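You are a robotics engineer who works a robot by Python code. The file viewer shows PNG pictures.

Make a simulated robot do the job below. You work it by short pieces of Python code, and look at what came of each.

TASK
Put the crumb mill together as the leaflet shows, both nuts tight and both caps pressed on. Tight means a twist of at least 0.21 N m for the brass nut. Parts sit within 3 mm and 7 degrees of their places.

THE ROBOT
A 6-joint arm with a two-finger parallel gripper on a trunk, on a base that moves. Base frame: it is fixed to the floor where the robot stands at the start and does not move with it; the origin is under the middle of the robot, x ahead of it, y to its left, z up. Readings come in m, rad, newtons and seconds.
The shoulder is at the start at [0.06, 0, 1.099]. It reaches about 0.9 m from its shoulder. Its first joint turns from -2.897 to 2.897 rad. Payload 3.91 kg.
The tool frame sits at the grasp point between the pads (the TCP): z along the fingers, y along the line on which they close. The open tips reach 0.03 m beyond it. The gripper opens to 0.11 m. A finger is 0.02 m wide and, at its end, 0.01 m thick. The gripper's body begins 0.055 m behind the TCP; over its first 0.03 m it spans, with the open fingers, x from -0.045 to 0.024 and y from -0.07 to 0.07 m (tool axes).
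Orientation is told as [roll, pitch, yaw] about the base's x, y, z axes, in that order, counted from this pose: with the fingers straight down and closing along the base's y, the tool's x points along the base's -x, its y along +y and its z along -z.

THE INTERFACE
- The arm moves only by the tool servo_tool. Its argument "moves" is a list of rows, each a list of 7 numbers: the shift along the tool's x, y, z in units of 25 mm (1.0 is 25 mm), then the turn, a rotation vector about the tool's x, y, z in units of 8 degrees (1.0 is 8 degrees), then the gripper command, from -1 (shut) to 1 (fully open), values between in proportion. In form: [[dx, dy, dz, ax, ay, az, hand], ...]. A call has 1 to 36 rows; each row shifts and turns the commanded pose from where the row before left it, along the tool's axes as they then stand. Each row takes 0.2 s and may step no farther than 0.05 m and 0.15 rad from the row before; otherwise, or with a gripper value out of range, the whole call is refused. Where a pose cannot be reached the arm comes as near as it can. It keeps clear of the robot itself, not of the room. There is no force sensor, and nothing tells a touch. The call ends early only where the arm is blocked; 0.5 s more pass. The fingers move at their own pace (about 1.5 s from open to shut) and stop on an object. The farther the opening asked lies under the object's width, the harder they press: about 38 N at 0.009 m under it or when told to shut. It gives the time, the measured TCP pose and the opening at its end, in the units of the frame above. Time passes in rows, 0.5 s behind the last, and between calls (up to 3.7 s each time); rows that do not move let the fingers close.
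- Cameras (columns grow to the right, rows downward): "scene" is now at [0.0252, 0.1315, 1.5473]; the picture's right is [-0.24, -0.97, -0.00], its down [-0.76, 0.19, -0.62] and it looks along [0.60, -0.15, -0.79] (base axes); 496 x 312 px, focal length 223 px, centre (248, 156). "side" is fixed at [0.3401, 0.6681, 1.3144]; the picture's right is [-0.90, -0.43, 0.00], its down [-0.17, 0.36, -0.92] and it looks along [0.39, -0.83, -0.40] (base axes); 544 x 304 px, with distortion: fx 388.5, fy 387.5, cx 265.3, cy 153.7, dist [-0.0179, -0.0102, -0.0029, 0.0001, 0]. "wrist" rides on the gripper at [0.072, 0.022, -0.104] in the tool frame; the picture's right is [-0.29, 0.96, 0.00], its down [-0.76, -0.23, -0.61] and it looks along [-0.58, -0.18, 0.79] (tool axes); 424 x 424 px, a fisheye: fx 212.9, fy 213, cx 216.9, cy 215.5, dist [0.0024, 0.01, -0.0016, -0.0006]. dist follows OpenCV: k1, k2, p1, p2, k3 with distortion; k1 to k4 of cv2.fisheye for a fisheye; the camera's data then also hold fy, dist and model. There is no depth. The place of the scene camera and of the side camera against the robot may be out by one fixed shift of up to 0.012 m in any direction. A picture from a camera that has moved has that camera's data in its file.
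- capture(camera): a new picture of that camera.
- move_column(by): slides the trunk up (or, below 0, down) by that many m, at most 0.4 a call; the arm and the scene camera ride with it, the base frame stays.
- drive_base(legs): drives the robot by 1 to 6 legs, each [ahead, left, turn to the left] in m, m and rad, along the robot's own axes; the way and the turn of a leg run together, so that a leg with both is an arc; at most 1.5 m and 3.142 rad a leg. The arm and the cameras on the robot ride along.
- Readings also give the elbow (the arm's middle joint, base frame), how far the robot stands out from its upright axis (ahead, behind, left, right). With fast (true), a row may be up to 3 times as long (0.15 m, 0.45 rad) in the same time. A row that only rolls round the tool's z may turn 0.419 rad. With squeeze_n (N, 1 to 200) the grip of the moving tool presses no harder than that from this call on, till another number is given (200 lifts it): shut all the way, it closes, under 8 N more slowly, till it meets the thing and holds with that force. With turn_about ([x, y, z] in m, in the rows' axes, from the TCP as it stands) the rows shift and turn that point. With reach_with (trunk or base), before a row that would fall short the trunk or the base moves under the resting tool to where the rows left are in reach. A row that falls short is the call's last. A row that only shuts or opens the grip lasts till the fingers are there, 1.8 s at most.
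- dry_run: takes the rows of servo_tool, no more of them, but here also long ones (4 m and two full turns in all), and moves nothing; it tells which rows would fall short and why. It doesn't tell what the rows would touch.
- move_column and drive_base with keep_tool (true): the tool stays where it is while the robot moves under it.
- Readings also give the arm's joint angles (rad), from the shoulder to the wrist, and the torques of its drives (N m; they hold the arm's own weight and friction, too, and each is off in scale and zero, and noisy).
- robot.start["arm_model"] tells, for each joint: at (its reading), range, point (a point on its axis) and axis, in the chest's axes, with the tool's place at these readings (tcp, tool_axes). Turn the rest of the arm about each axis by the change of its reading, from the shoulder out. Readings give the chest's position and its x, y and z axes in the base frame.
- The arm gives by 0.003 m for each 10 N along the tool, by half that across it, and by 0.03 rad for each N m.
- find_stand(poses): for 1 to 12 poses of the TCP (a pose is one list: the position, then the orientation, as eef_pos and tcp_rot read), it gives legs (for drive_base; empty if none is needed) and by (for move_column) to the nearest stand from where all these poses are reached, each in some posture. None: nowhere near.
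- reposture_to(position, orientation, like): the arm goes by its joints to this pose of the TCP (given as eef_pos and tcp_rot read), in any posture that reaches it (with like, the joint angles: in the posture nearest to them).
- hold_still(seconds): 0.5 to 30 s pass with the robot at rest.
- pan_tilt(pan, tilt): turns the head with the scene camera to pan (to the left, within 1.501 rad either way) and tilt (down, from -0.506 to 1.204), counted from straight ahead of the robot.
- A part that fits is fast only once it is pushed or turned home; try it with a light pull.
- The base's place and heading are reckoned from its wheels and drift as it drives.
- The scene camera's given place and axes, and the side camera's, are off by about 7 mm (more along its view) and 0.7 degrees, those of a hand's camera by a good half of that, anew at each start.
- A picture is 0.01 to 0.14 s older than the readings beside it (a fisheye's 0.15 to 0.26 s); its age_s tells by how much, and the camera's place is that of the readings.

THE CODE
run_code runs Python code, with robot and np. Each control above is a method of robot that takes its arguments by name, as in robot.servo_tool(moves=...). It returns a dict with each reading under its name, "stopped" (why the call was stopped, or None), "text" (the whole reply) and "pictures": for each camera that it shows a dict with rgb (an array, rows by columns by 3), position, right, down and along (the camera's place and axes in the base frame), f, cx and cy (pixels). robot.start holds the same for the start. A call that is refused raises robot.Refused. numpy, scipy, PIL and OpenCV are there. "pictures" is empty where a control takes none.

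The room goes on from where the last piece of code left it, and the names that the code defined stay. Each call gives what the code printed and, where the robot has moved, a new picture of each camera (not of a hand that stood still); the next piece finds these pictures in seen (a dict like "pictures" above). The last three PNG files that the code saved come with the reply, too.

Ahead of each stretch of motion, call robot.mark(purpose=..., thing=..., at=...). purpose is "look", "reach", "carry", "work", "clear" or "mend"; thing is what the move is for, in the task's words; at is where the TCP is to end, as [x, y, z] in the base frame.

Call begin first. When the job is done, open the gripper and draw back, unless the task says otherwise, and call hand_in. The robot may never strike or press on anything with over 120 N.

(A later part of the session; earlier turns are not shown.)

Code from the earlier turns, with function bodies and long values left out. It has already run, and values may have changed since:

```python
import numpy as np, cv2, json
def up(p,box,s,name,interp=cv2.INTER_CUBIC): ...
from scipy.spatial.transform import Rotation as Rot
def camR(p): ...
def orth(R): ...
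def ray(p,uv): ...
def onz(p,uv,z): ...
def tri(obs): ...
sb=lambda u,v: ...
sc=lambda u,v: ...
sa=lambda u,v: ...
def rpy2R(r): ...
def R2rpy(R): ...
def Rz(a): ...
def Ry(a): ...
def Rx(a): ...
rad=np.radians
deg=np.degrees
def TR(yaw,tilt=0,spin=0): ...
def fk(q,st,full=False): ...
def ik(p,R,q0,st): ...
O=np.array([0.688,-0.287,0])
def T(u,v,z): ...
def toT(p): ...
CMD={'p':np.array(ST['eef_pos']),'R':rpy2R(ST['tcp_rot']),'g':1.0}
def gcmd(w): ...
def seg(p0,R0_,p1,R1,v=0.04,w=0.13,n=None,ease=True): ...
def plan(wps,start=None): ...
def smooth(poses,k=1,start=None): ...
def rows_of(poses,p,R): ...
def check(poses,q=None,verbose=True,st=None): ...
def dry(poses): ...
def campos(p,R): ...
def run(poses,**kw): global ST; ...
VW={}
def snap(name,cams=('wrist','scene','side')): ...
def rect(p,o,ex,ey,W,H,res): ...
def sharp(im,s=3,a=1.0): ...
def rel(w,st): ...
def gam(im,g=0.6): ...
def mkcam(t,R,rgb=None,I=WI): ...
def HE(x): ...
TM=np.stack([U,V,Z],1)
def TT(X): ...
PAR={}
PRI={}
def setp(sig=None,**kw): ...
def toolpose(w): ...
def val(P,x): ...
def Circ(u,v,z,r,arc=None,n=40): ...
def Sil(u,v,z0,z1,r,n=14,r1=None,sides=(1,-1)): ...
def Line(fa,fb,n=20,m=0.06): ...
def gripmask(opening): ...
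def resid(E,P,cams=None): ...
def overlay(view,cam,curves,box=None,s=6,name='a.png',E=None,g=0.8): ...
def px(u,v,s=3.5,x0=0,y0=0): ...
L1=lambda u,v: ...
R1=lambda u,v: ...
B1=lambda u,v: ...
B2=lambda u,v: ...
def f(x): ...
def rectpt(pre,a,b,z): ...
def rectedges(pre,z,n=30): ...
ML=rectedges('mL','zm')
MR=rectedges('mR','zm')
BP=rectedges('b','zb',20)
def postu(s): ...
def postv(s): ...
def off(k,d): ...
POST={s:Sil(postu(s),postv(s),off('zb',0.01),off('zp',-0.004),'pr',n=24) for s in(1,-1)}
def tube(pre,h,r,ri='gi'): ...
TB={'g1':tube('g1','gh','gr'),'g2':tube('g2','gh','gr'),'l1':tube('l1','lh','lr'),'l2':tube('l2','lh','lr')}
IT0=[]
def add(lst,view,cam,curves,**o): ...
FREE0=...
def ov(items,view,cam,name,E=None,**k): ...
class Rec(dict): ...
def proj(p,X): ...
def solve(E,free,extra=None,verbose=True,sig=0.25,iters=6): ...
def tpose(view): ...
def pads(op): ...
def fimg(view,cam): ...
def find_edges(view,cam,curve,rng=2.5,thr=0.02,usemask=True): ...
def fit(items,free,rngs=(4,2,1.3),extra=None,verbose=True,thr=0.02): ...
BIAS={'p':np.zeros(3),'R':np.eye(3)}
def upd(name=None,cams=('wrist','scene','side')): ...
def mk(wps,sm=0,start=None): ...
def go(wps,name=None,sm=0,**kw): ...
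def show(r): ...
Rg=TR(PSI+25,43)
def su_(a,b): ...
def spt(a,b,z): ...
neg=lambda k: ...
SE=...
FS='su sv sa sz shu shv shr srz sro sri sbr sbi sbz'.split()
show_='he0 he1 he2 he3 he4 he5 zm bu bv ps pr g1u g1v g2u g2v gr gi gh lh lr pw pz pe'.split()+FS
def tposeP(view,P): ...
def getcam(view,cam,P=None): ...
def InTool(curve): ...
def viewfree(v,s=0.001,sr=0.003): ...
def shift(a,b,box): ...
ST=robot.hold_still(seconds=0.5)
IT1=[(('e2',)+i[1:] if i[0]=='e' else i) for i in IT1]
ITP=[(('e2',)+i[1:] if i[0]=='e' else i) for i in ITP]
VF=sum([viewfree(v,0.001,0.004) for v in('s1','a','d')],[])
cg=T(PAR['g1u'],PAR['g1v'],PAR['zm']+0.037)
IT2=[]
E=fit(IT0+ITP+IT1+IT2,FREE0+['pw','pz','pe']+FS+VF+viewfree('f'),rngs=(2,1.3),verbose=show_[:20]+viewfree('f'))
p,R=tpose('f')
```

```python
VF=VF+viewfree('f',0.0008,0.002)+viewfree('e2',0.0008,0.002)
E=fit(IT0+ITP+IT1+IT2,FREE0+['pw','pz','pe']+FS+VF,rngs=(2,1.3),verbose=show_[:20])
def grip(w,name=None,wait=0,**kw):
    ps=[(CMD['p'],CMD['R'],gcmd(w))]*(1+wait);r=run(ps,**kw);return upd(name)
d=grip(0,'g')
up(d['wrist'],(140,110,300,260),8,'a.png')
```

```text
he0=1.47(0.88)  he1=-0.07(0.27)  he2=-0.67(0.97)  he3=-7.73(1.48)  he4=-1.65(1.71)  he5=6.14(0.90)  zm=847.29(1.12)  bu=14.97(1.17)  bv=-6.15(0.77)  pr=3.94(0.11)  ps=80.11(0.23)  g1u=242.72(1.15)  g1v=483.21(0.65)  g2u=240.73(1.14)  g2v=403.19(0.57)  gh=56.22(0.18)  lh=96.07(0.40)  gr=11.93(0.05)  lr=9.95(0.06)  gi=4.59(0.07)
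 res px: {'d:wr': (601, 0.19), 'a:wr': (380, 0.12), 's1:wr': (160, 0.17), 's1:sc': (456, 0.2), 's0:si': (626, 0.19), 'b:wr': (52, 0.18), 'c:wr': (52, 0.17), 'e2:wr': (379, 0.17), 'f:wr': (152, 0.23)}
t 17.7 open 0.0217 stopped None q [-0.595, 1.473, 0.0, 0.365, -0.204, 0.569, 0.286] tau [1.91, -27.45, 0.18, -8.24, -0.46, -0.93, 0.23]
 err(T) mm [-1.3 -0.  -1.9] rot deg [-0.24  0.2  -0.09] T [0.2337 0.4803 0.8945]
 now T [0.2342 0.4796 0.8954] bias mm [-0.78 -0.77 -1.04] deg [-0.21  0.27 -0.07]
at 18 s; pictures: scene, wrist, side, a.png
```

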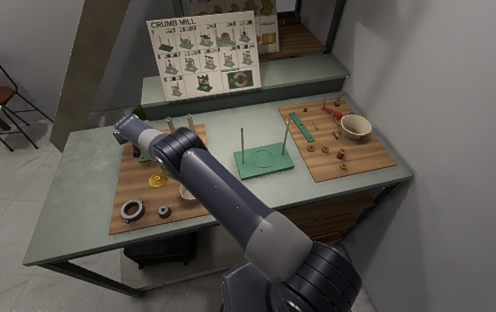

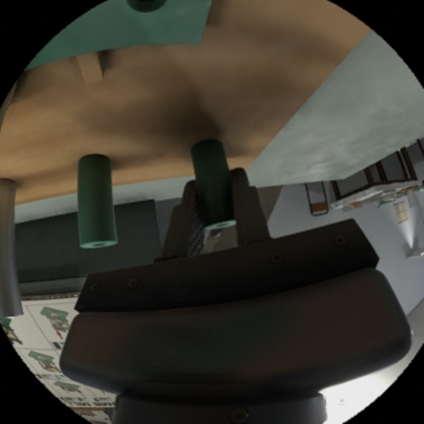

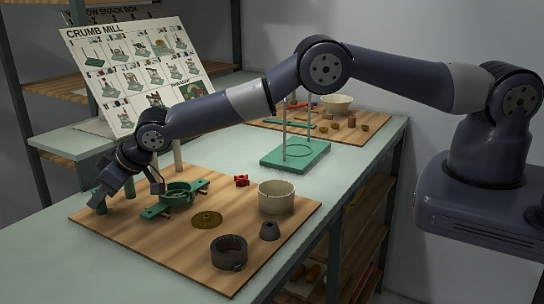

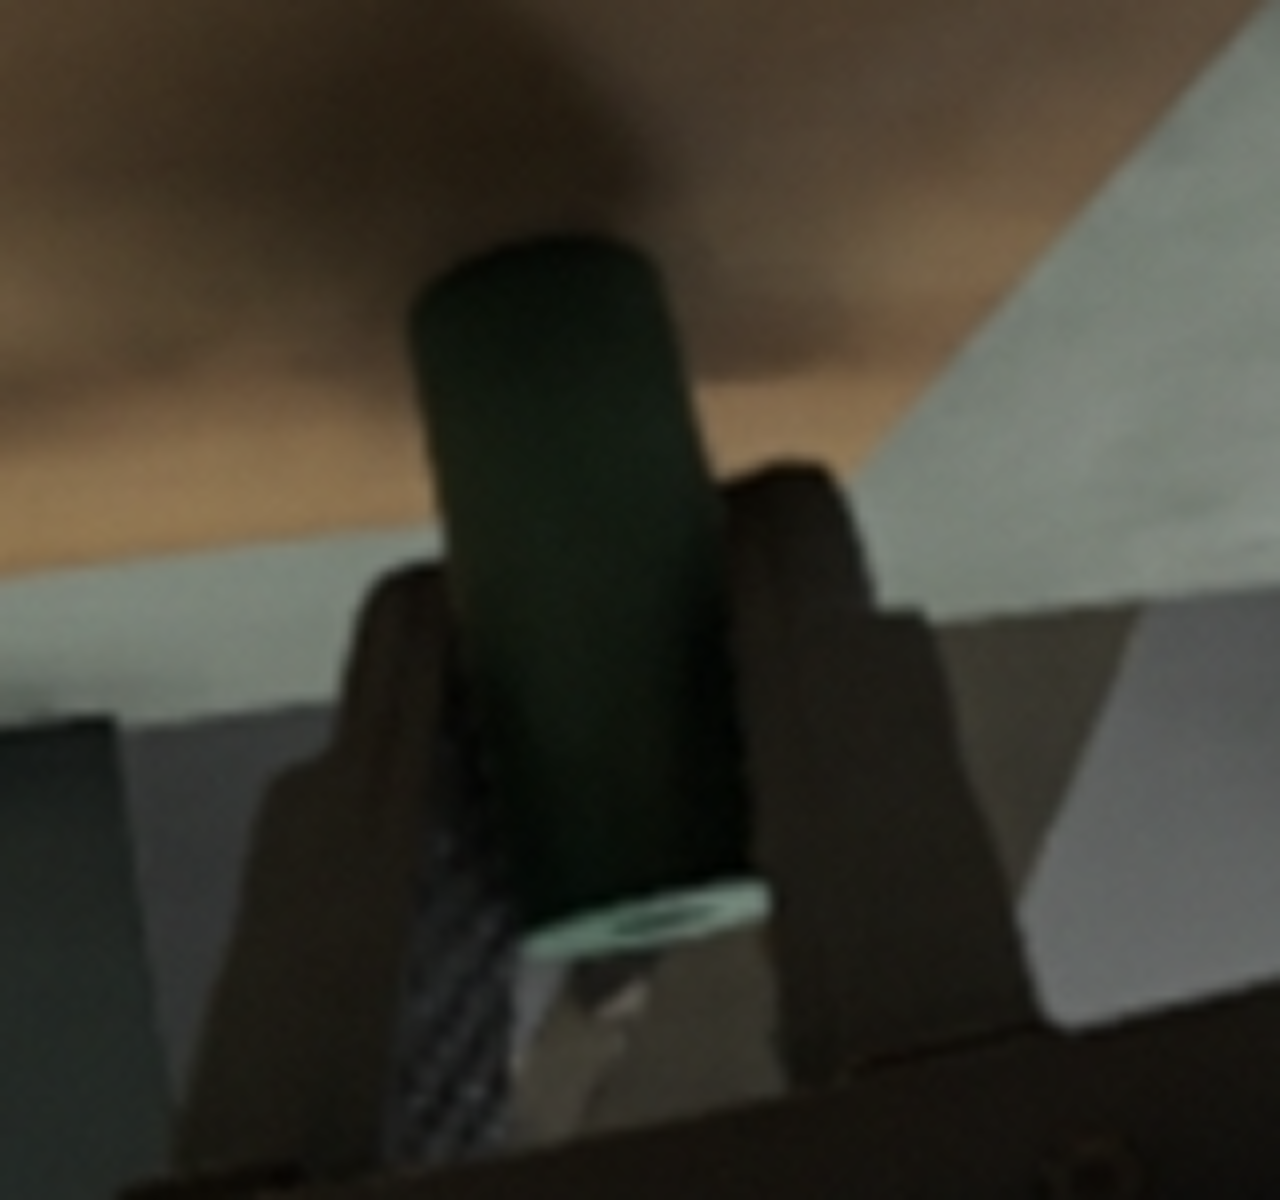

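```python
HELD={}
def heldpose(h,P,view):
    "object pose in T"
    p,R=tposeP(view,P);Rn,pn=HELD[h]
    Ro=Rn@Rot.from_rotvec([P[h+'.rx'],P[h+'.ry'],P[h+'.rz']]).as_matrix();po=pn+Rn@np.array([P[h+'.x'],P[h+'.y'],P[h+'.z']])
    return p+R@po,R@Ro
def intool(h):
    Rn,pn=HELD[h];P=PAR
    return pn+Rn@np.array([P[h+'.x'],P[h+'.y'],P[h+'.z']]),Rn@Rot.from_rotvec([P[h+'.rx'],P[h+'.ry'],P[h+'.rz']]).as_matrix()
def Held(h,curve):
    def f(P,c):
        p,R=heldpose(h,P,c['view']);c2=dict(c);c2['T']=R.T@(c['T']-p);X,t=curve(P,c2);return p+X@R.T,t@R.T
    return f
def hold(h,view,pT,yaw=0.,s=(0.0005,0.0005,0.0003),sr=(0.005,0.005,0.005)):
    p,R=tposeP(view,PAR);HELD[h]=(R.T@Rz(yaw),R.T@(np.array(pT)-p))
    ks=[h+'.'+k for k in('x','y','z','rx','ry','rz')]
    for k,sg in zip(ks,list(s)+list(sr)): PAR[k]=0.;PRI[k]=(0.,sg)
    print('held',h,'origin in tool',HELD[h][1]);return ks
def tool_for(h,pT,yaw):
    "tool pose (base frame) that puts the held thing's origin at pT (T frame), upright, with this yaw"
    po,Ro=intool(h);R=Rz(yaw)@Ro.T;return TT(np.array(pT)-R@po),TM@R
IG=[];setp(g1u2=PAR['g1u'],g1v2=PAR['g1v'])
add(IG,'g','wrist',[ML['far'],ML['left'],SE['farL'],SE['endL'],TB['g2']['sil'],TB['g2']['bot'],TB['l1']['sil']])
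add(IG,'g','wrist',[Sil('g1u2','g1v2',off('zm',0.003),off('zm',0.022),'gr'),Circ('g1u2','g1v2','zm','gr','near')],mask=False,thr=0.01)
E=fit(IG,viewfree('g')+['g1u2','g1v2'],rngs=(3,2,1.3));print(PAR['g1u'],PAR['g1v'])
for v in'fg':print(v,toT(tposeP(v,PAR)[0]@TM.T+O)-toT(VW[v]['cmd']['p']))
HK=hold('h1','g',[PAR['g1u2'],PAR['g1v2'],PAR['zm']],rad(25))
# post top
setp(zp=PAR['zb']+0.186)
PTOP={s:Circ(postu(s),postv(s),'zp','pr','far',n=16) for s in(1,-1)}
IP=[];add(IP,'s0','side',PTOP.values());add(IP,'s1','scene',PTOP.values());add(IP,'a','wrist',[Circ(postu(-1),postv(-1),'zp','pr','near',n=16)])
E=fit(IP,['zp'],rngs=(2,1.3));print(PAR['zb'])
def postT(s,z): return np.array([postu(s)(PAR),postv(s)(PAR),z])
print(postT(1,PAR['zp']))
```

```text
g.du=-0.38(0.09)  g.dv=-0.35(0.05)  g.dz=-0.46(0.06)  g.ru=1.00(0.83)  g.rv=-3.20(1.19)  g.rz=-0.56(0.66)  g1u2=242.22(0.19)  g1v2=482.90(0.09)
 res px: {'g:wr': (153, 0.22)}
0.2427172051724978 0.4832133740002433
f [-0.0005 -0.0017 -0.0018]
g [-0.0012 -0.0011 -0.0015]
held h1 origin in tool [ 0.0258 -0.      0.0411]
zp=1046.37(0.17)
 res px: {'s0:si': (16, 0.53), 's1:sc': (16, 0.54), 'a:wr': (8, 0.5)}
0.8588673147812137
[0.0128 0.0739 1.0464]
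at 18 s; pictures: none, as the robot has not moved
```

```python
def setbias(view):
    p,R=tposeP(view,PAR);c=VW[view]['cmd'];BIAS.update(p=TT(p)-c['p'],R=TM@R@c['R'].T)
    print(' bias',view,(TM.T@BIAS['p']*1000).round(2),deg(TM.T@Rot.from_matrix(BIAS['R']).as_rotvec()).round(2))
BIAS.update(p=TM@np.array([-0.0007,-0.0012,-0.0015]),R=np.eye(3))
p1,R1_=tool_for('h1',[PAR['g1u']-0.015,PAR['g1v']-0.005,0.94],rad(24))
p2,R2_=tool_for('h1',[0.06,0.17,1.062],rad(10))
p3,R3_=tool_for('h1',postT(1,1.054),rad(5))
robot.mark(purpose='carry',thing='green spacer onto the left post',at=list(tool_for('h1',postT(1,PAR['zb']),rad(5))[0]))
d=go([dict(p=p1,R=R1_,v=0.03),dict(p=p2,R=R2_,ease=False),dict(p=p3,R=R3_,v=0.03,wait=2)],'h',sm=1)
up(d['wrist'],(0,0,424,300),3.5,'a.png');up(d['side'],(240,40,350,180),8,'b.png')
```

```text
t 22.8 open 0.0217 stopped None q [-0.068, 0.232, 0.0, 1.913, 0.044, 0.248, -0.059] tau [2.45, -8.73, 0.03, -7.3, -0.24, -1.08, 0.18]
 err(T) mm [-0.3  0.3 -1.1] rot deg [-0.02  0.01 -0.06] T [0.0041 0.0749 1.102 ]
 now T [0.0059 0.0743 1.1022] bias mm [ 1.52 -0.24 -0.99] deg [ 0.    0.03 -0.1 ]
 miss mm [2.22 0.96 0.51] deg [ 0.    0.03 -0.1 ]
at 23 s; pictures: scene, wrist, side, a.png, b.png
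```

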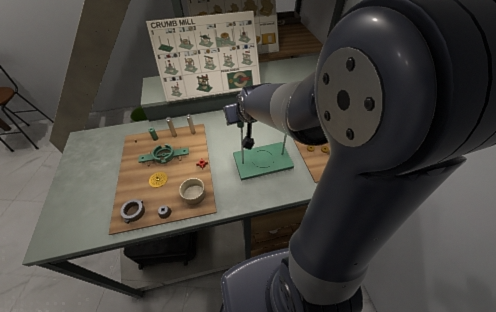

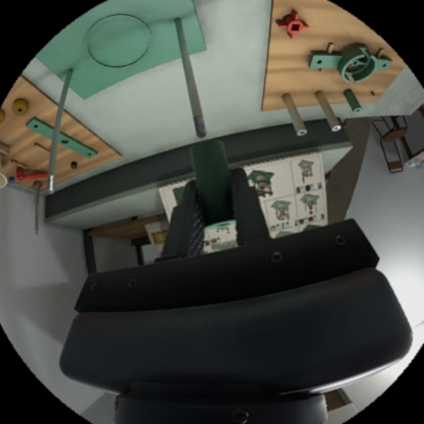

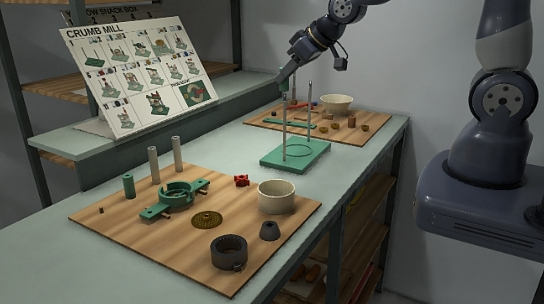

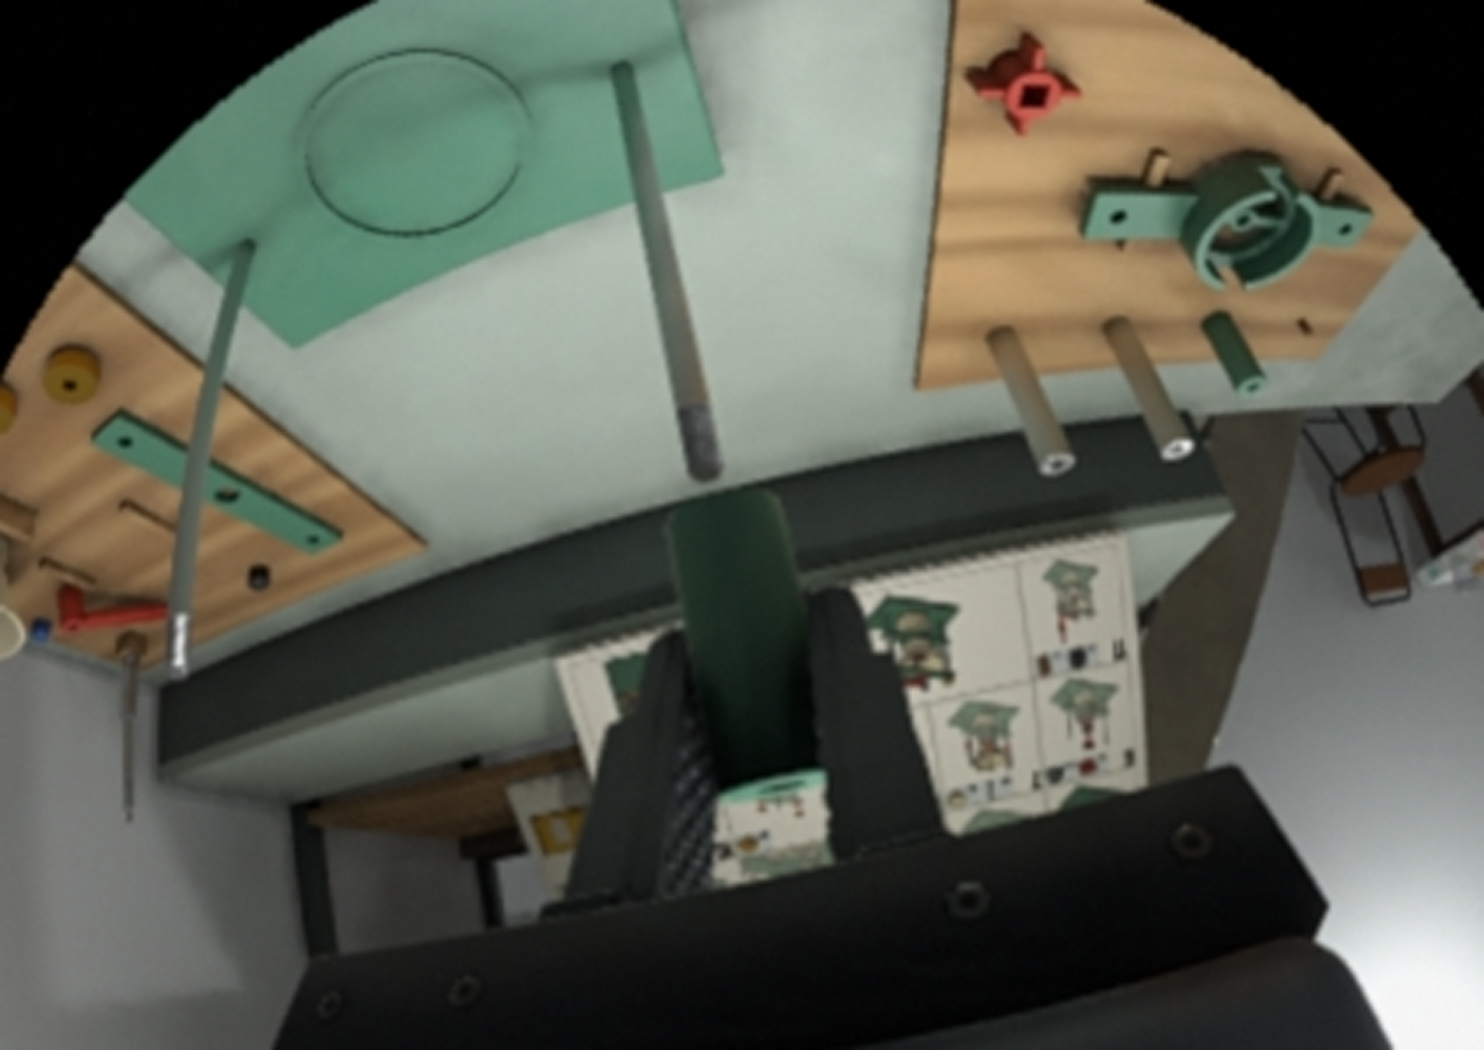

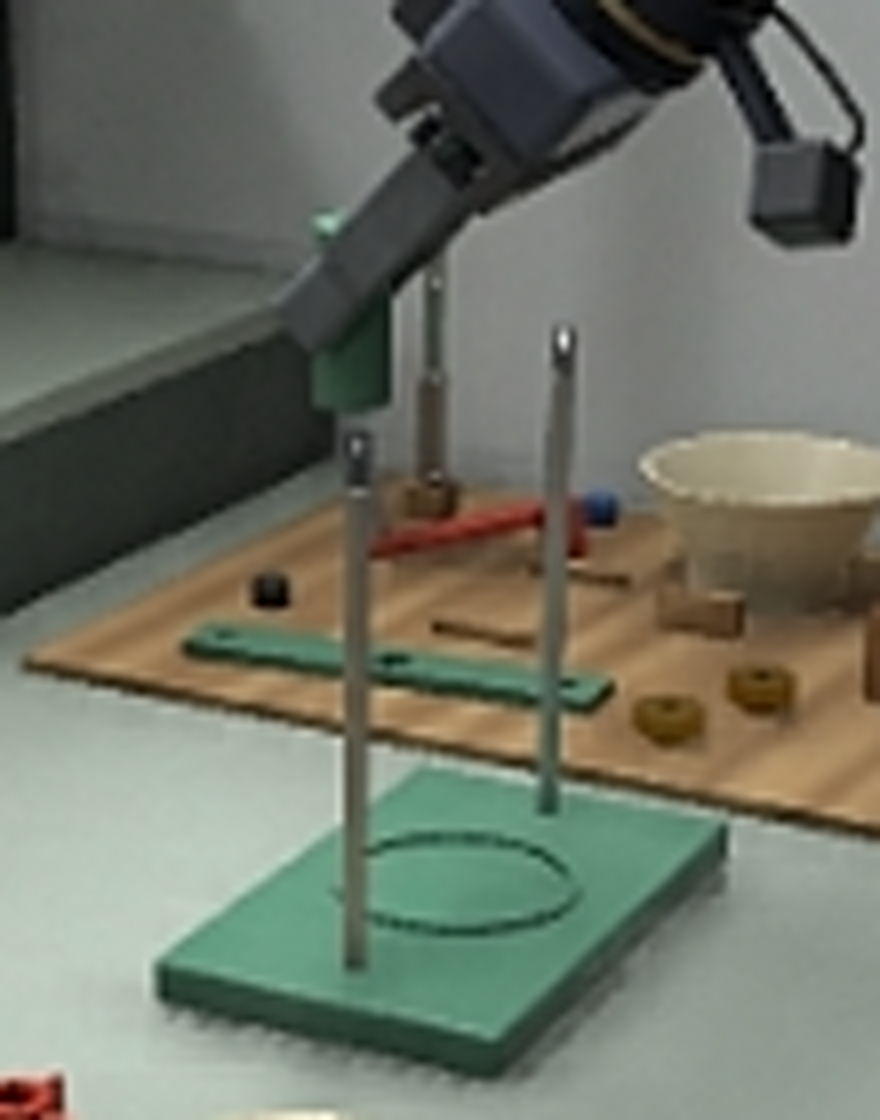

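```python
IH=[]
add(IH,'h','wrist',[BP['far'],BP['left'],BP['right'],POST[1],POST[-1],PTOP[1],ML['far'],MR['far'],SE['hL'],SE['hR'],SE['farR']]+[TB[k]['sil'] for k in('g2','l1','l2')]+[TB['nA']['hole']])
def heldtube(h,r,H,z1=0.022): return [Held(h,Sil(0,0,0.003,z1,r)),Held(h,Circ(0,0,0,r,'near'))]
IHH=[];add(IHH,'h','wrist',heldtube('h1','gr','gh'),mask=False,thr=0.008);add(IHH,'g','wrist',heldtube('h1','gr','gh'),mask=False,thr=0.008)
add(IHH,'h','wrist',[Held('h1',Circ(0,0,'gh','gr','far'))],mask=False,w=0.5)
IS=[];add(IS,'h','side',[Held('h1',Sil(0,0,0.002,0.014,'gr')),POST[1]])
VF=VF+viewfree('h',0.0008,0.002)
E=fit(IH,viewfree('h',0.002,0.003),rngs=(5,3),verbose=False);viewfree('h',0.0008,0.002)
FREE0.append('zp')
E=fit(IT0+ITP+IT1+IT2+IH+IP,FREE0+['pw','pz','pe']+FS+VF,rngs=(3,2,1.3),verbose=show_[:20]+['zp','zb','ba']+viewfree('h',0.0008,0.002))
E2=fit(IHH,HK,rngs=(2,1.3))
ov(IH+IHH,'h','wrist','a.png',E+E2,box=(0,0,424,260),s=3.5)
ov(IH+IHH,'h','wrist','b.png',E+E2,box=(165,95,265,240),s=8)
print('spacer - post mm',((heldpose('h1',PAR,'h')[0]-postT(1,PAR['zp']))*1000).round(2),'axis',heldpose('h1',PAR,'h')[1][:,2])
E3=[find_edges(*i[:3],1.5) for i in IS];print([ (r[:len(r)//2].mean().round(2),r[len(r)//2:].mean().round(2)) for r in resid(E3,PAR)])
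ov(IS,'h','side','c.png',E3,box=(265,60,305,125),s=16)
```

```text
he0=2.04(0.83)  he1=-0.02(0.23)  he2=-0.91(0.92)  he3=-8.97(1.28)  he4=-1.60(1.46)  he5=6.03(0.83)  zm=846.97(1.06)  bu=14.92(1.03)  bv=-5.94(0.55)  ba=26.90(2.08)  zb=859.41(1.10)  pr=3.92(0.06)  ps=79.98(0.15)  g1u=242.19(1.06)  g1v=482.77(0.60)  g2u=240.20(1.04)  g2v=402.77(0.52)  gh=56.16(0.15)  lh=96.08(0.30)  gr=11.93(0.04)  lr=9.94(0.05)  gi=4.59(0.07)  zp=1046.70(1.00)  h.du=-0.12(0.54)  h.dv=0.67(0.50)  h.dz=0.63(0.45)  h.ru=-1.06(0.95)  h.rv=-0.65(1.32)  h.rz=-0.63(1.30)
 res px: {'d:wr': (601, 0.19), 'a:wr': (386, 0.16), 's1:wr': (155, 0.22), 's1:sc': (471, 0.28), 's0:si': (644, 0.23), 'b:wr': (52, 0.19), 'c:wr': (52, 0.17), 'e2:wr': (380, 0.16), 'f:wr': (152, 0.23), 'h:wr': (364, 0.17)}
h1.x=-0.46(0.26)  h1.y=0.02(0.08)  h1.z=-0.14(0.15)  h1.rx=0.15(4.27)  h1.ry=-0.39(4.80)  h1.rz=-0.00(5.00)
 res px: {'h:wr': (63, 0.65), 'g:wr': (48, 0.16)}
spacer - post mm [1.71 1.45 8.3 ] axis [-0.0005  0.0009  1.    ]
[(np.float64(-0.06), np.float64(0.24)), (np.float64(-0.15), np.float64(-0.19))]
at 23 s; pictures: a.png, b.png, c.png
```

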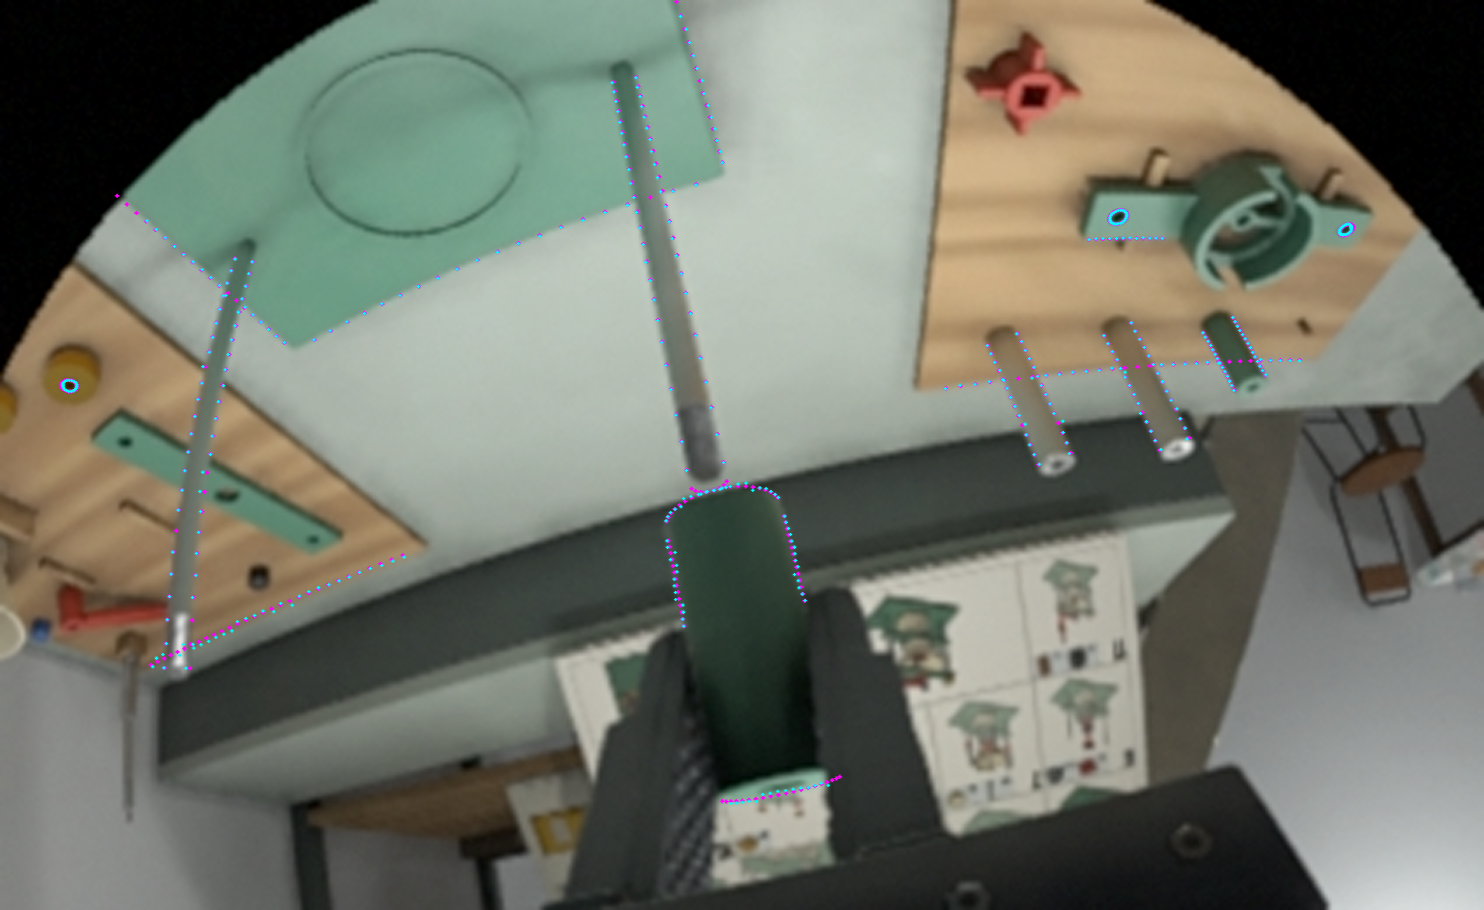

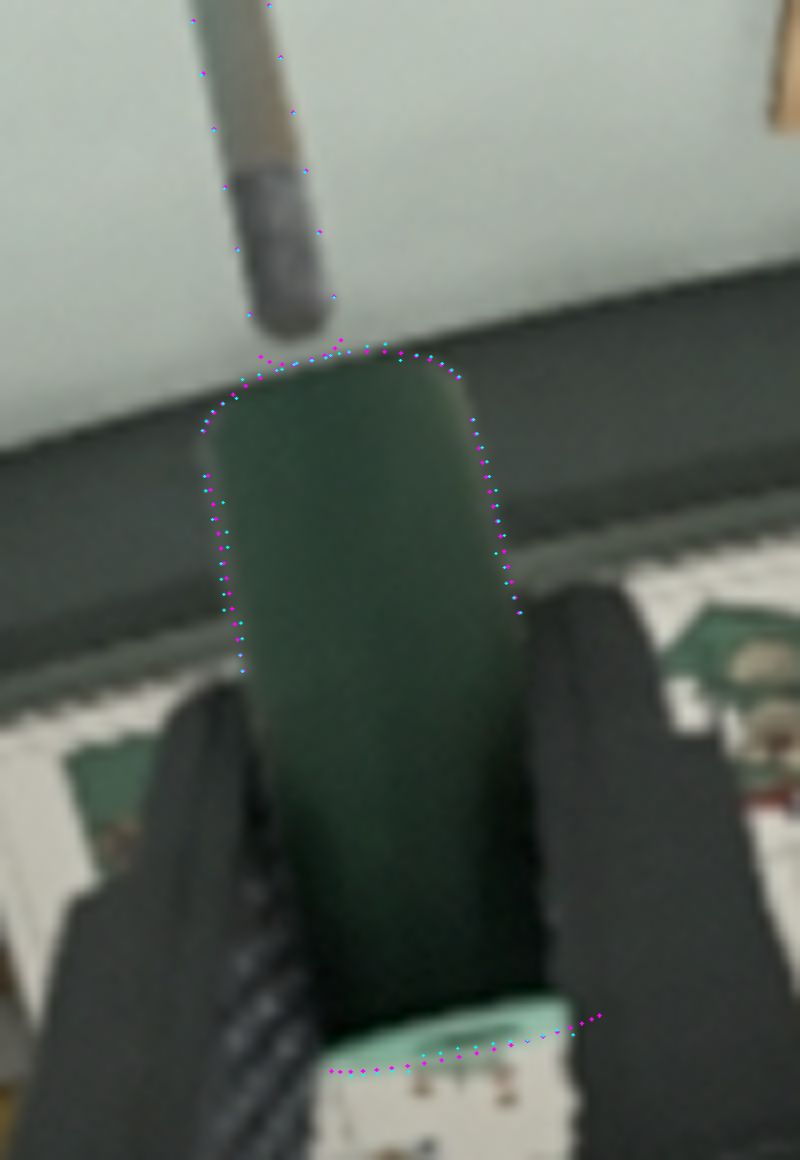

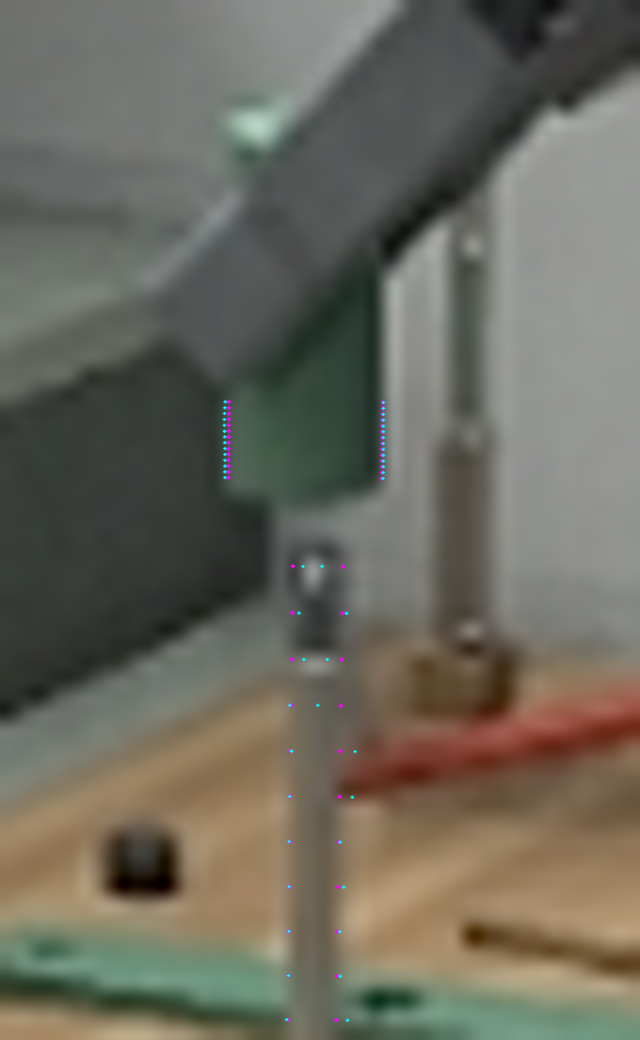

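```python
setp(zp=1.0437)
IP=[i for i in IH if i[2] is PTOP[1]];IH=[i for i in IH if i[2] is not PTOP[1]]
POST={s:Sil(postu(s),postv(s),off('zb',0.01),off('zp',-0.004),'pr',n=24) for s in(1,-1)}
FREE0.remove('zp')
E=fit(IT0+ITP+IT1+IT2+IH,FREE0+['pw','pz','pe']+FS+VF,rngs=(2,1.3),verbose=show_[:20]+['zp','zb','ba']+viewfree('h',0.0008,0.002))
E=fit(IP,['zp'],rngs=(1.5,1))
E=fit(IG,viewfree('g'),rngs=(2,1.3),verbose=False)
E=fit(IG,viewfree('g')+['g1u2','g1v2'],rngs=(2,1.3))
HK=hold('h1','g',[PAR['g1u2'],PAR['g1v2'],PAR['zm']],rad(25))
print('spacer - post mm',((heldpose('h1',PAR,'h')[0]-postT(1,PAR['zp']))*1000).round(2),'axis',heldpose('h1',PAR,'h')[1][:,2])
ov(IP,'h','wrist','b.png',E,box=(180,110,230,150),s=20)
```

```text
he0=1.86(0.86)  he1=-0.00(0.23)  he2=-0.79(0.93)  he3=-8.76(1.29)  he4=-1.80(1.47)  he5=6.00(0.83)  zm=847.03(1.06)  bu=15.30(1.06)  bv=-6.27(0.56)  ba=27.76(2.14)  zb=858.87(1.10)  pr=3.95(0.06)  ps=80.03(0.15)  g1u=242.25(1.10)  g1v=482.84(0.62)  g2u=240.26(1.09)  g2v=402.90(0.54)  gh=56.13(0.15)  lh=95.97(0.30)  gr=11.92(0.04)  lr=9.94(0.05)  gi=4.59(0.07)  h.du=0.06(0.54)  h.dv=0.43(0.51)  h.dz=0.95(0.48)  h.ru=-0.70(0.96)  h.rv=0.30(1.38)  h.rz=0.13(1.31)
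 res px: {'d:wr': (602, 0.19), 'a:wr': (379, 0.15), 's1:wr': (158, 0.2), 's1:sc': (456, 0.2), 's0:si': (626, 0.2), 'b:wr': (52, 0.2), 'c:wr': (52, 0.17), 'e2:wr': (379, 0.16), 'f:wr': (152, 0.24), 'h:wr': (360, 0.16)}
zp=1044.42(0.12)
 res px: {'h:wr': (8, 0.52)}
g.du=-0.42(0.09)  g.dv=-0.55(0.05)  g.dz=-0.76(0.06)  g.ru=0.84(0.83)  g.rv=-3.02(1.19)  g.rz=-0.49(0.66)  g1u2=241.75(0.19)  g1v2=482.53(0.09)
 res px: {'g:wr': (153, 0.22)}
held h1 origin in tool [ 0.0261 -0.      0.0407]
spacer - post mm [ 1.55  1.53 11.07] axis [0.0006 0.0006 1.    ]
at 23 s; pictures: b.png
```

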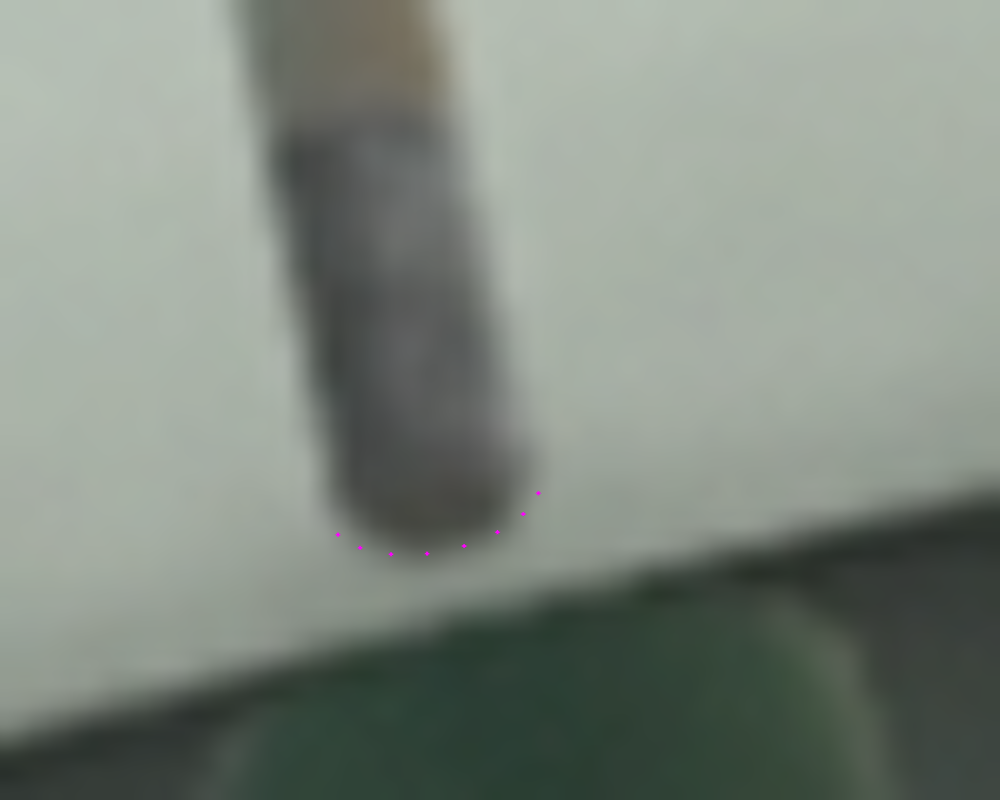

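```python
setbias('h')
p3,R3_=tool_for('h1',postT(1,PAR['zp']+0.002),rad(5))
d=go([dict(p=p3,R=R3_,n=2,wait=2)],'i')
def locate(view,curves,verbose=False,**o):
    it=[];add(it,view,'wrist',curves,**o)
    E=fit(it,viewfree(view,0.002,0.003),rngs=(5,3),verbose=False)
    E=fit(it,viewfree(view,0.001,0.002),rngs=(2,1.3),verbose=True);return it,E
LM=[BP['far'],BP['left'],BP['right'],POST[1],POST[-1],ML['far'],MR['far'],SE['hL'],SE['hR'],SE['farR']]+[TB[k]['sil'] for k in('g2','l1','l2')]+[TB['nA']['hole']]
II,E=locate('i',LM)
print('spacer - post mm',((heldpose('h1',PAR,'i')[0]-postT(1,PAR['zp']))*1000).round(2),'axis',heldpose('h1',PAR,'i')[1][:,2])
setbias('i')
IS=[];add(IS,'i','side',[Held('h1',Sil(0,0,0.002,0.014,'gr')),POST[1]])
E3=[find_edges(*i[:3],1.5) for i in IS];print([ (np.median(r[:len(r)//2]).round(2),np.median(r[len(r)//2:]).round(2)) for r in resid(E3,PAR)])
overlay('i','wrist',heldtube('h1','gr','gh')+[POST[1]],box=(165,95,265,240),s=8,name='a.png')
```

```text
bias h [ 1.58  0.19 -0.04] [-0.04  0.05 -0.1 ]
t 23.7 open 0.0217 stopped None q [-0.059, 0.244, 0.0, 1.932, 0.077, 0.216, -0.098] tau [2.3, -9.97, 0.0, -6.94, -0.31, -0.88, 0.2]
 err(T) mm [ 0.8 -0.5 -0.8] rot deg [-0.05  0.05 -0.16] T [0.0037 0.0725 1.0933]
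 now T [0.0028 0.0715 1.0928] bias mm [-0.03 -1.49 -1.22] deg [ 0.02  0.11 -0.12]
 miss mm [-1.61 -1.68 -1.18] deg [ 0.05  0.06 -0.03]
i.du=1.89(0.21)  i.dv=1.57(0.12)  i.dz=0.69(0.16)  i.ru=-1.65(0.39)  i.rv=-0.72(0.89)  i.rz=-1.79(0.36)
 res px: {'i:wr': (359, 0.16)}
spacer - post mm [ 0.26 -0.16  1.51] axis [0.0004 0.0007 1.    ]
 bias i [ 1.86  0.08 -0.53] [-0.08  0.07 -0.23]
[(np.float64(-0.36), np.float64(-0.59)), (np.float64(-0.18), np.float64(-0.05))]
at 24 s; pictures: scene, wrist, side, a.png
```

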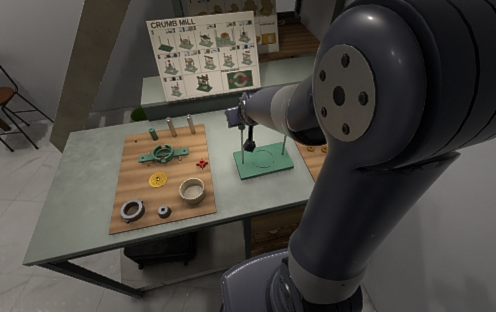

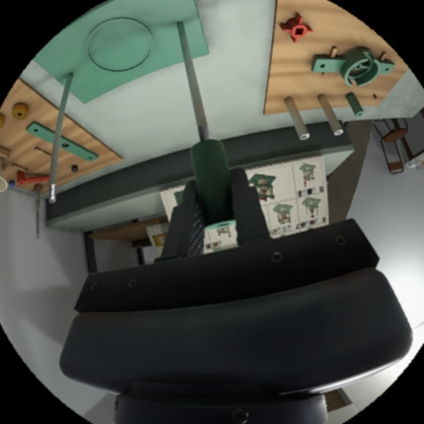

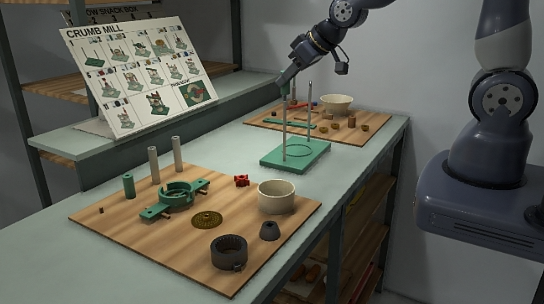

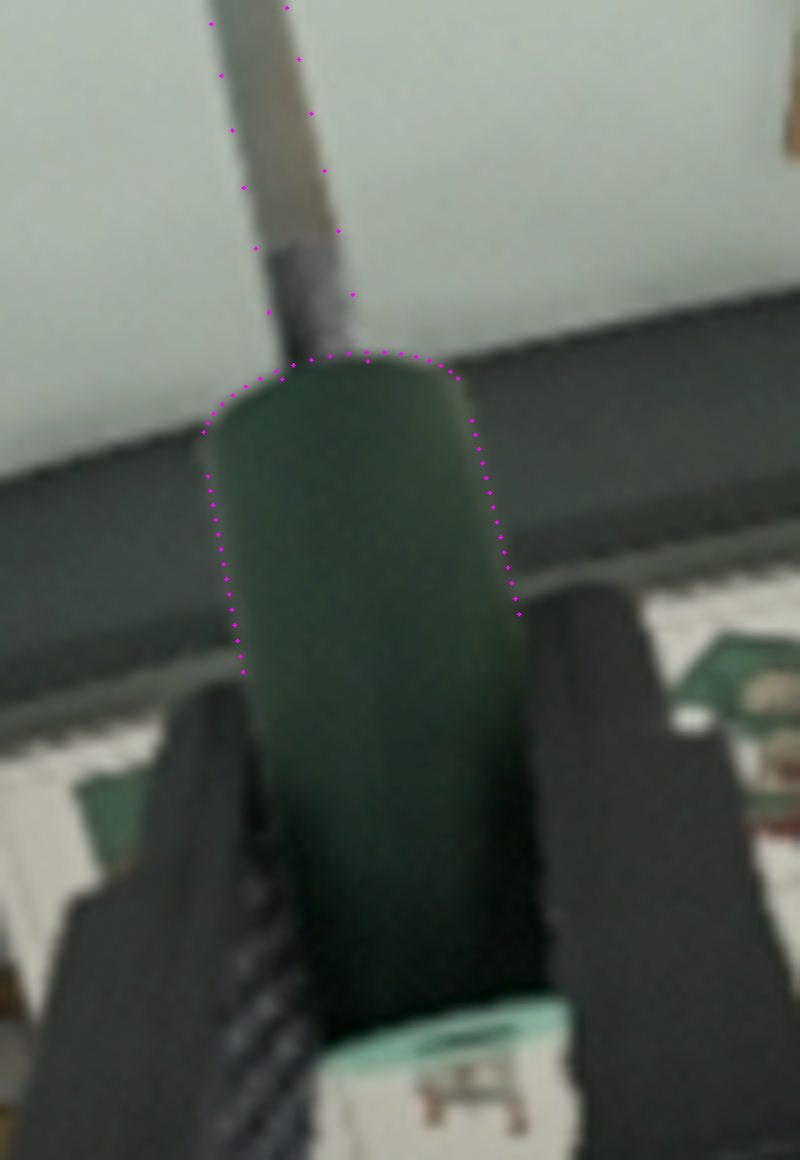

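```python
p3,R3_=tool_for('h1',postT(1,PAR['zp']-0.006),rad(5))
d=go([dict(p=p3,R=R3_,n=3,wait=2)],'j')
IJ,E=locate('j',LM)
print('spacer - post mm',((heldpose('h1',PAR,'j')[0]-postT(1,PAR['zp']))*1000).round(2),'axis',heldpose('h1',PAR,'j')[1][:,2])
print('in-hand shift px',shift(VW['i']['wrist']['rgb'],d['wrist']['rgb'],(205,216,236,226)))
overlay('j','wrist',heldtube('h1','gr','gh')+[POST[1]],box=(165,95,265,240),s=8,name='a.png')
```

```text
t 24.8 open 0.0217 stopped None q [-0.056, 0.26, 0.0, 1.943, 0.126, 0.19, -0.155] tau [1.68, -9.64, 0.01, -6.39, -0.37, -1.0, 0.23]
 err(T) mm [-0.1 -0.  -1.2] rot deg [-0.13  0.14  0.13] T [0.0024 0.0731 1.0854]
 now T [0.0019 0.0718 1.0854] bias mm [-0.68 -1.28 -1.1 ] deg [-0.06  0.13  0.27]
 miss mm [-2.54 -1.36 -0.57] deg [0.02 0.06 0.5 ]
j.du=2.64(0.19)  j.dv=1.09(0.11)  j.dz=0.09(0.16)  j.ru=-1.85(0.38)  j.rv=-1.52(0.84)  j.rz=-3.37(0.35)
 res px: {'j:wr': (354, 0.15)}
spacer - post mm [ 0.11 -0.31 -6.48] axis [-0.0004  0.0016  1.    ]
in-hand shift px [-0.0144  0.0135]
at 25 s; pictures: scene, wrist, side, a.png
```

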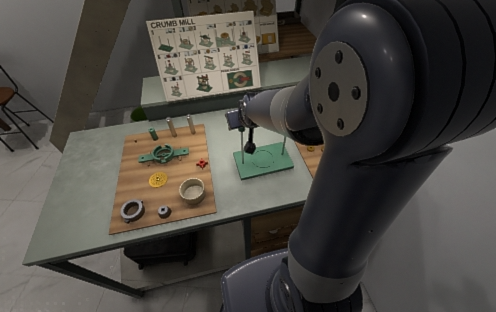

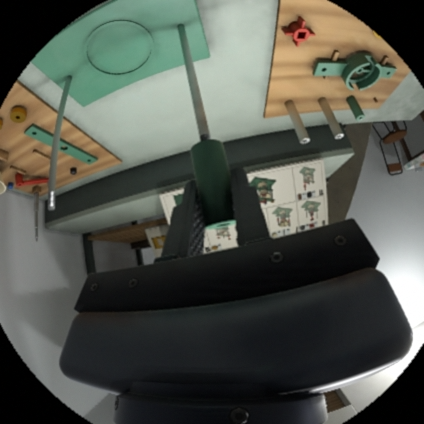

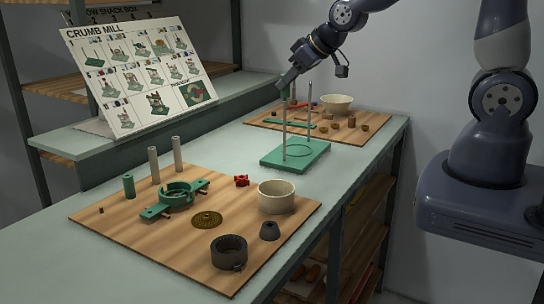

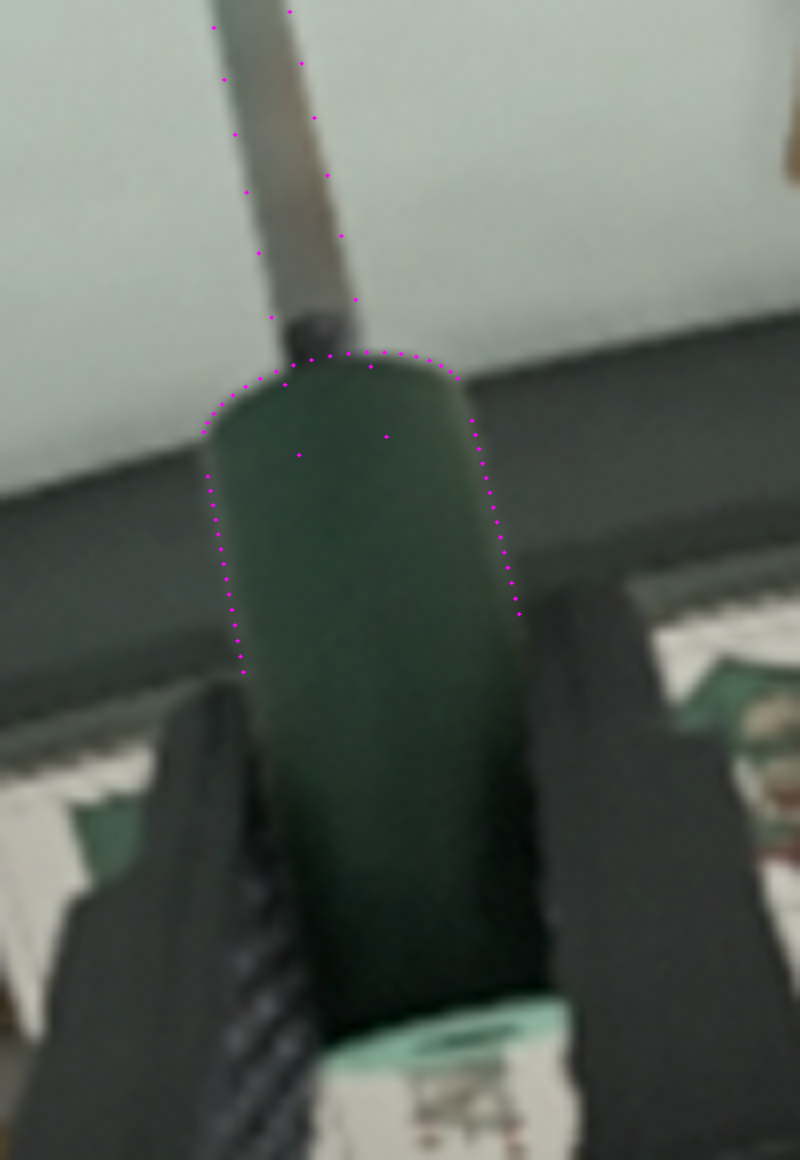

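```python
setbias('j')
for hd in(2.5,3.0,3.3,3.6,4,25):
    pA,RA=tool_for('h1',postT(1,PAR['zp']-0.02),rad(hd));pB,RB=tool_for('h1',postT(1,PAR['zb']+0.001),rad(hd))
    ps=mk([dict(p=pA,R=RA,n=2,ease=False),dict(p=pB,R=RB,v=0.015)]);qs=check(ps,verbose=False)
    print(hd,qs[:,4].round(2),qs[-1].round(2))
print(ST['text'])
```

```text
bias j [ 1.96 -0.2  -1.01] [-0.17  0.05  0.08]
2.5 [-0.01 -0.18 -0.21 -0.28 -0.43 -1.   -2.35 -2.79 -2.86 -2.86 -2.86 -2.86 -2.86 -2.86 -2.86 -2.86 -2.86] [-0.13  0.75  0.    2.02 -2.86  0.38  2.94]
3.0 [ 0.02 -0.12 -0.14 -0.19 -0.3  -0.81 -2.56 -2.86 -2.86 -2.86 -2.86 -2.86 -2.86 -2.86 -2.86 -2.86 -2.86] [-0.13  0.75  0.    2.02 -2.86  0.37  2.94]
3.3 [ 0.03 -0.08 -0.1  -0.13 -0.21 -0.63 -2.71 -2.86 -2.86 -2.86 -2.86 -2.86 -2.86 -2.86 -2.86 -2.86 -2.86] [-0.13  0.75  0.    2.02 -2.86  0.37  2.93]
3.6 [ 0.05 -0.05 -0.05 -0.07 -0.12 -0.39  0.24  0.09  0.06  0.04  0.03  0.03  0.02  0.02  0.02  0.02  0.02] [-0.07  0.76  0.    2.03  0.02 -0.4  -0.01]
4 [ 0.07  0.    0.01  0.01  0.01  0.03 -0.02 -0.01 -0.   -0.   -0.   -0.   -0.   -0.   -0.   -0.   -0.  ] [-0.07  0.76  0.    2.03 -0.   -0.4  -0.  ]
25 [0.81 1.03 1.07 1.13 1.21 1.3  1.41 1.52 1.64 1.76 1.87 1.97 2.05 2.12 2.17 2.21 2.24] [ 0.09  0.77  0.    1.98  2.24  0.46 -2.7 ]
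time: 24.8
eef_pos: [0.6976, -0.2145, 1.0854]
tcp_rot: [-0.007, -0.749, -0.001]
opening: 0.0217
joint angles: [-0.056, 0.26, 0.0, 1.943, 0.126, 0.19, -0.155]
joint torques: [1.68, -9.64, 0.01, -6.39, -0.37, -1.0, 0.23]
elbow: [0.3063, -0.205, 1.4586]
joints allow a turn about the tool's z of: [3.142, -2.967]
trunk travel left (down, up): [-0.539, 0.051]
robot x, y, heading: [0.1781, -0.1931, -0.105]
stands out: [0.546, 0.296, 0.296, 0.296]
chest position: [0.1813, -0.1938, 1.0996]
chest axes: [[0.9949, -0.1007, -0.0004], [0.1007, 0.9949, -0.0005], [0.0005, 0.0004, 1.0]]
head pan, tilt: [-0.239, 0.904]
at 25 s; pictures: none, as the robot has not moved
```

```python
BIAS.update(p=TM@np.array([0.0018,-0.0001,-0.0008]),R=Rot.from_rotvec(TM@rad([-0.10,0.06,-0.08])).as_matrix())
pA,RA=tool_for('h1',postT(1,PAR['zp']-0.02),rad(3.9));pB,RB=tool_for('h1',postT(1,PAR['zb']+0.0015),rad(3.9))
wp=[dict(p=pA,R=RA,n=2,ease=False),dict(p=pB,R=RB,v=0.02,wait=2)]
ps=mk(wp);print(check(ps)[:,4].round(2));dry(ps)
d=go(wp,'k')
up(d['wrist'],(0,0,424,300),3.5,'a.png');up(d['side'],(240,60,380,190),8,'b.png')
```

```text
rows 15 worst ik err 0.0000 q end [-0.07  0.76  0.    2.03 -0.   -0.4  -0.  ] min [-0.07  0.27  0.    1.95 -0.01 -0.4  -0.08] max [-0.06  0.76  0.    2.04  0.07  0.16  0.01] max dq 0.08
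[ 0.07  0.    0.    0.01  0.03 -0.01 -0.   -0.   -0.   -0.   -0.   -0.   -0.   -0.   -0.  ]
every row is in reach
t 27.9 open 0.0217 stopped None q [-0.066, 0.761, 0.0, 2.03, -0.002, -0.401, -0.005] tau [2.99, -13.02, 0.23, 0.1, -0.15, -0.05, 0.13]
 err(T) mm [ 0.8 -1.2 -1.3] rot deg [-0.16 -0.16 -0.  ] T [0.0034 0.0723 0.9075]
 now T [0.003  0.0723 0.9087] bias mm [ 0.42 -1.16 -0.08] deg [-0.15 -0.12  0.07]
 miss mm [-1.38 -1.06  0.72] deg [-0.05 -0.18  0.15]
at 28 s; pictures: scene, wrist, side, a.png, b.png
```

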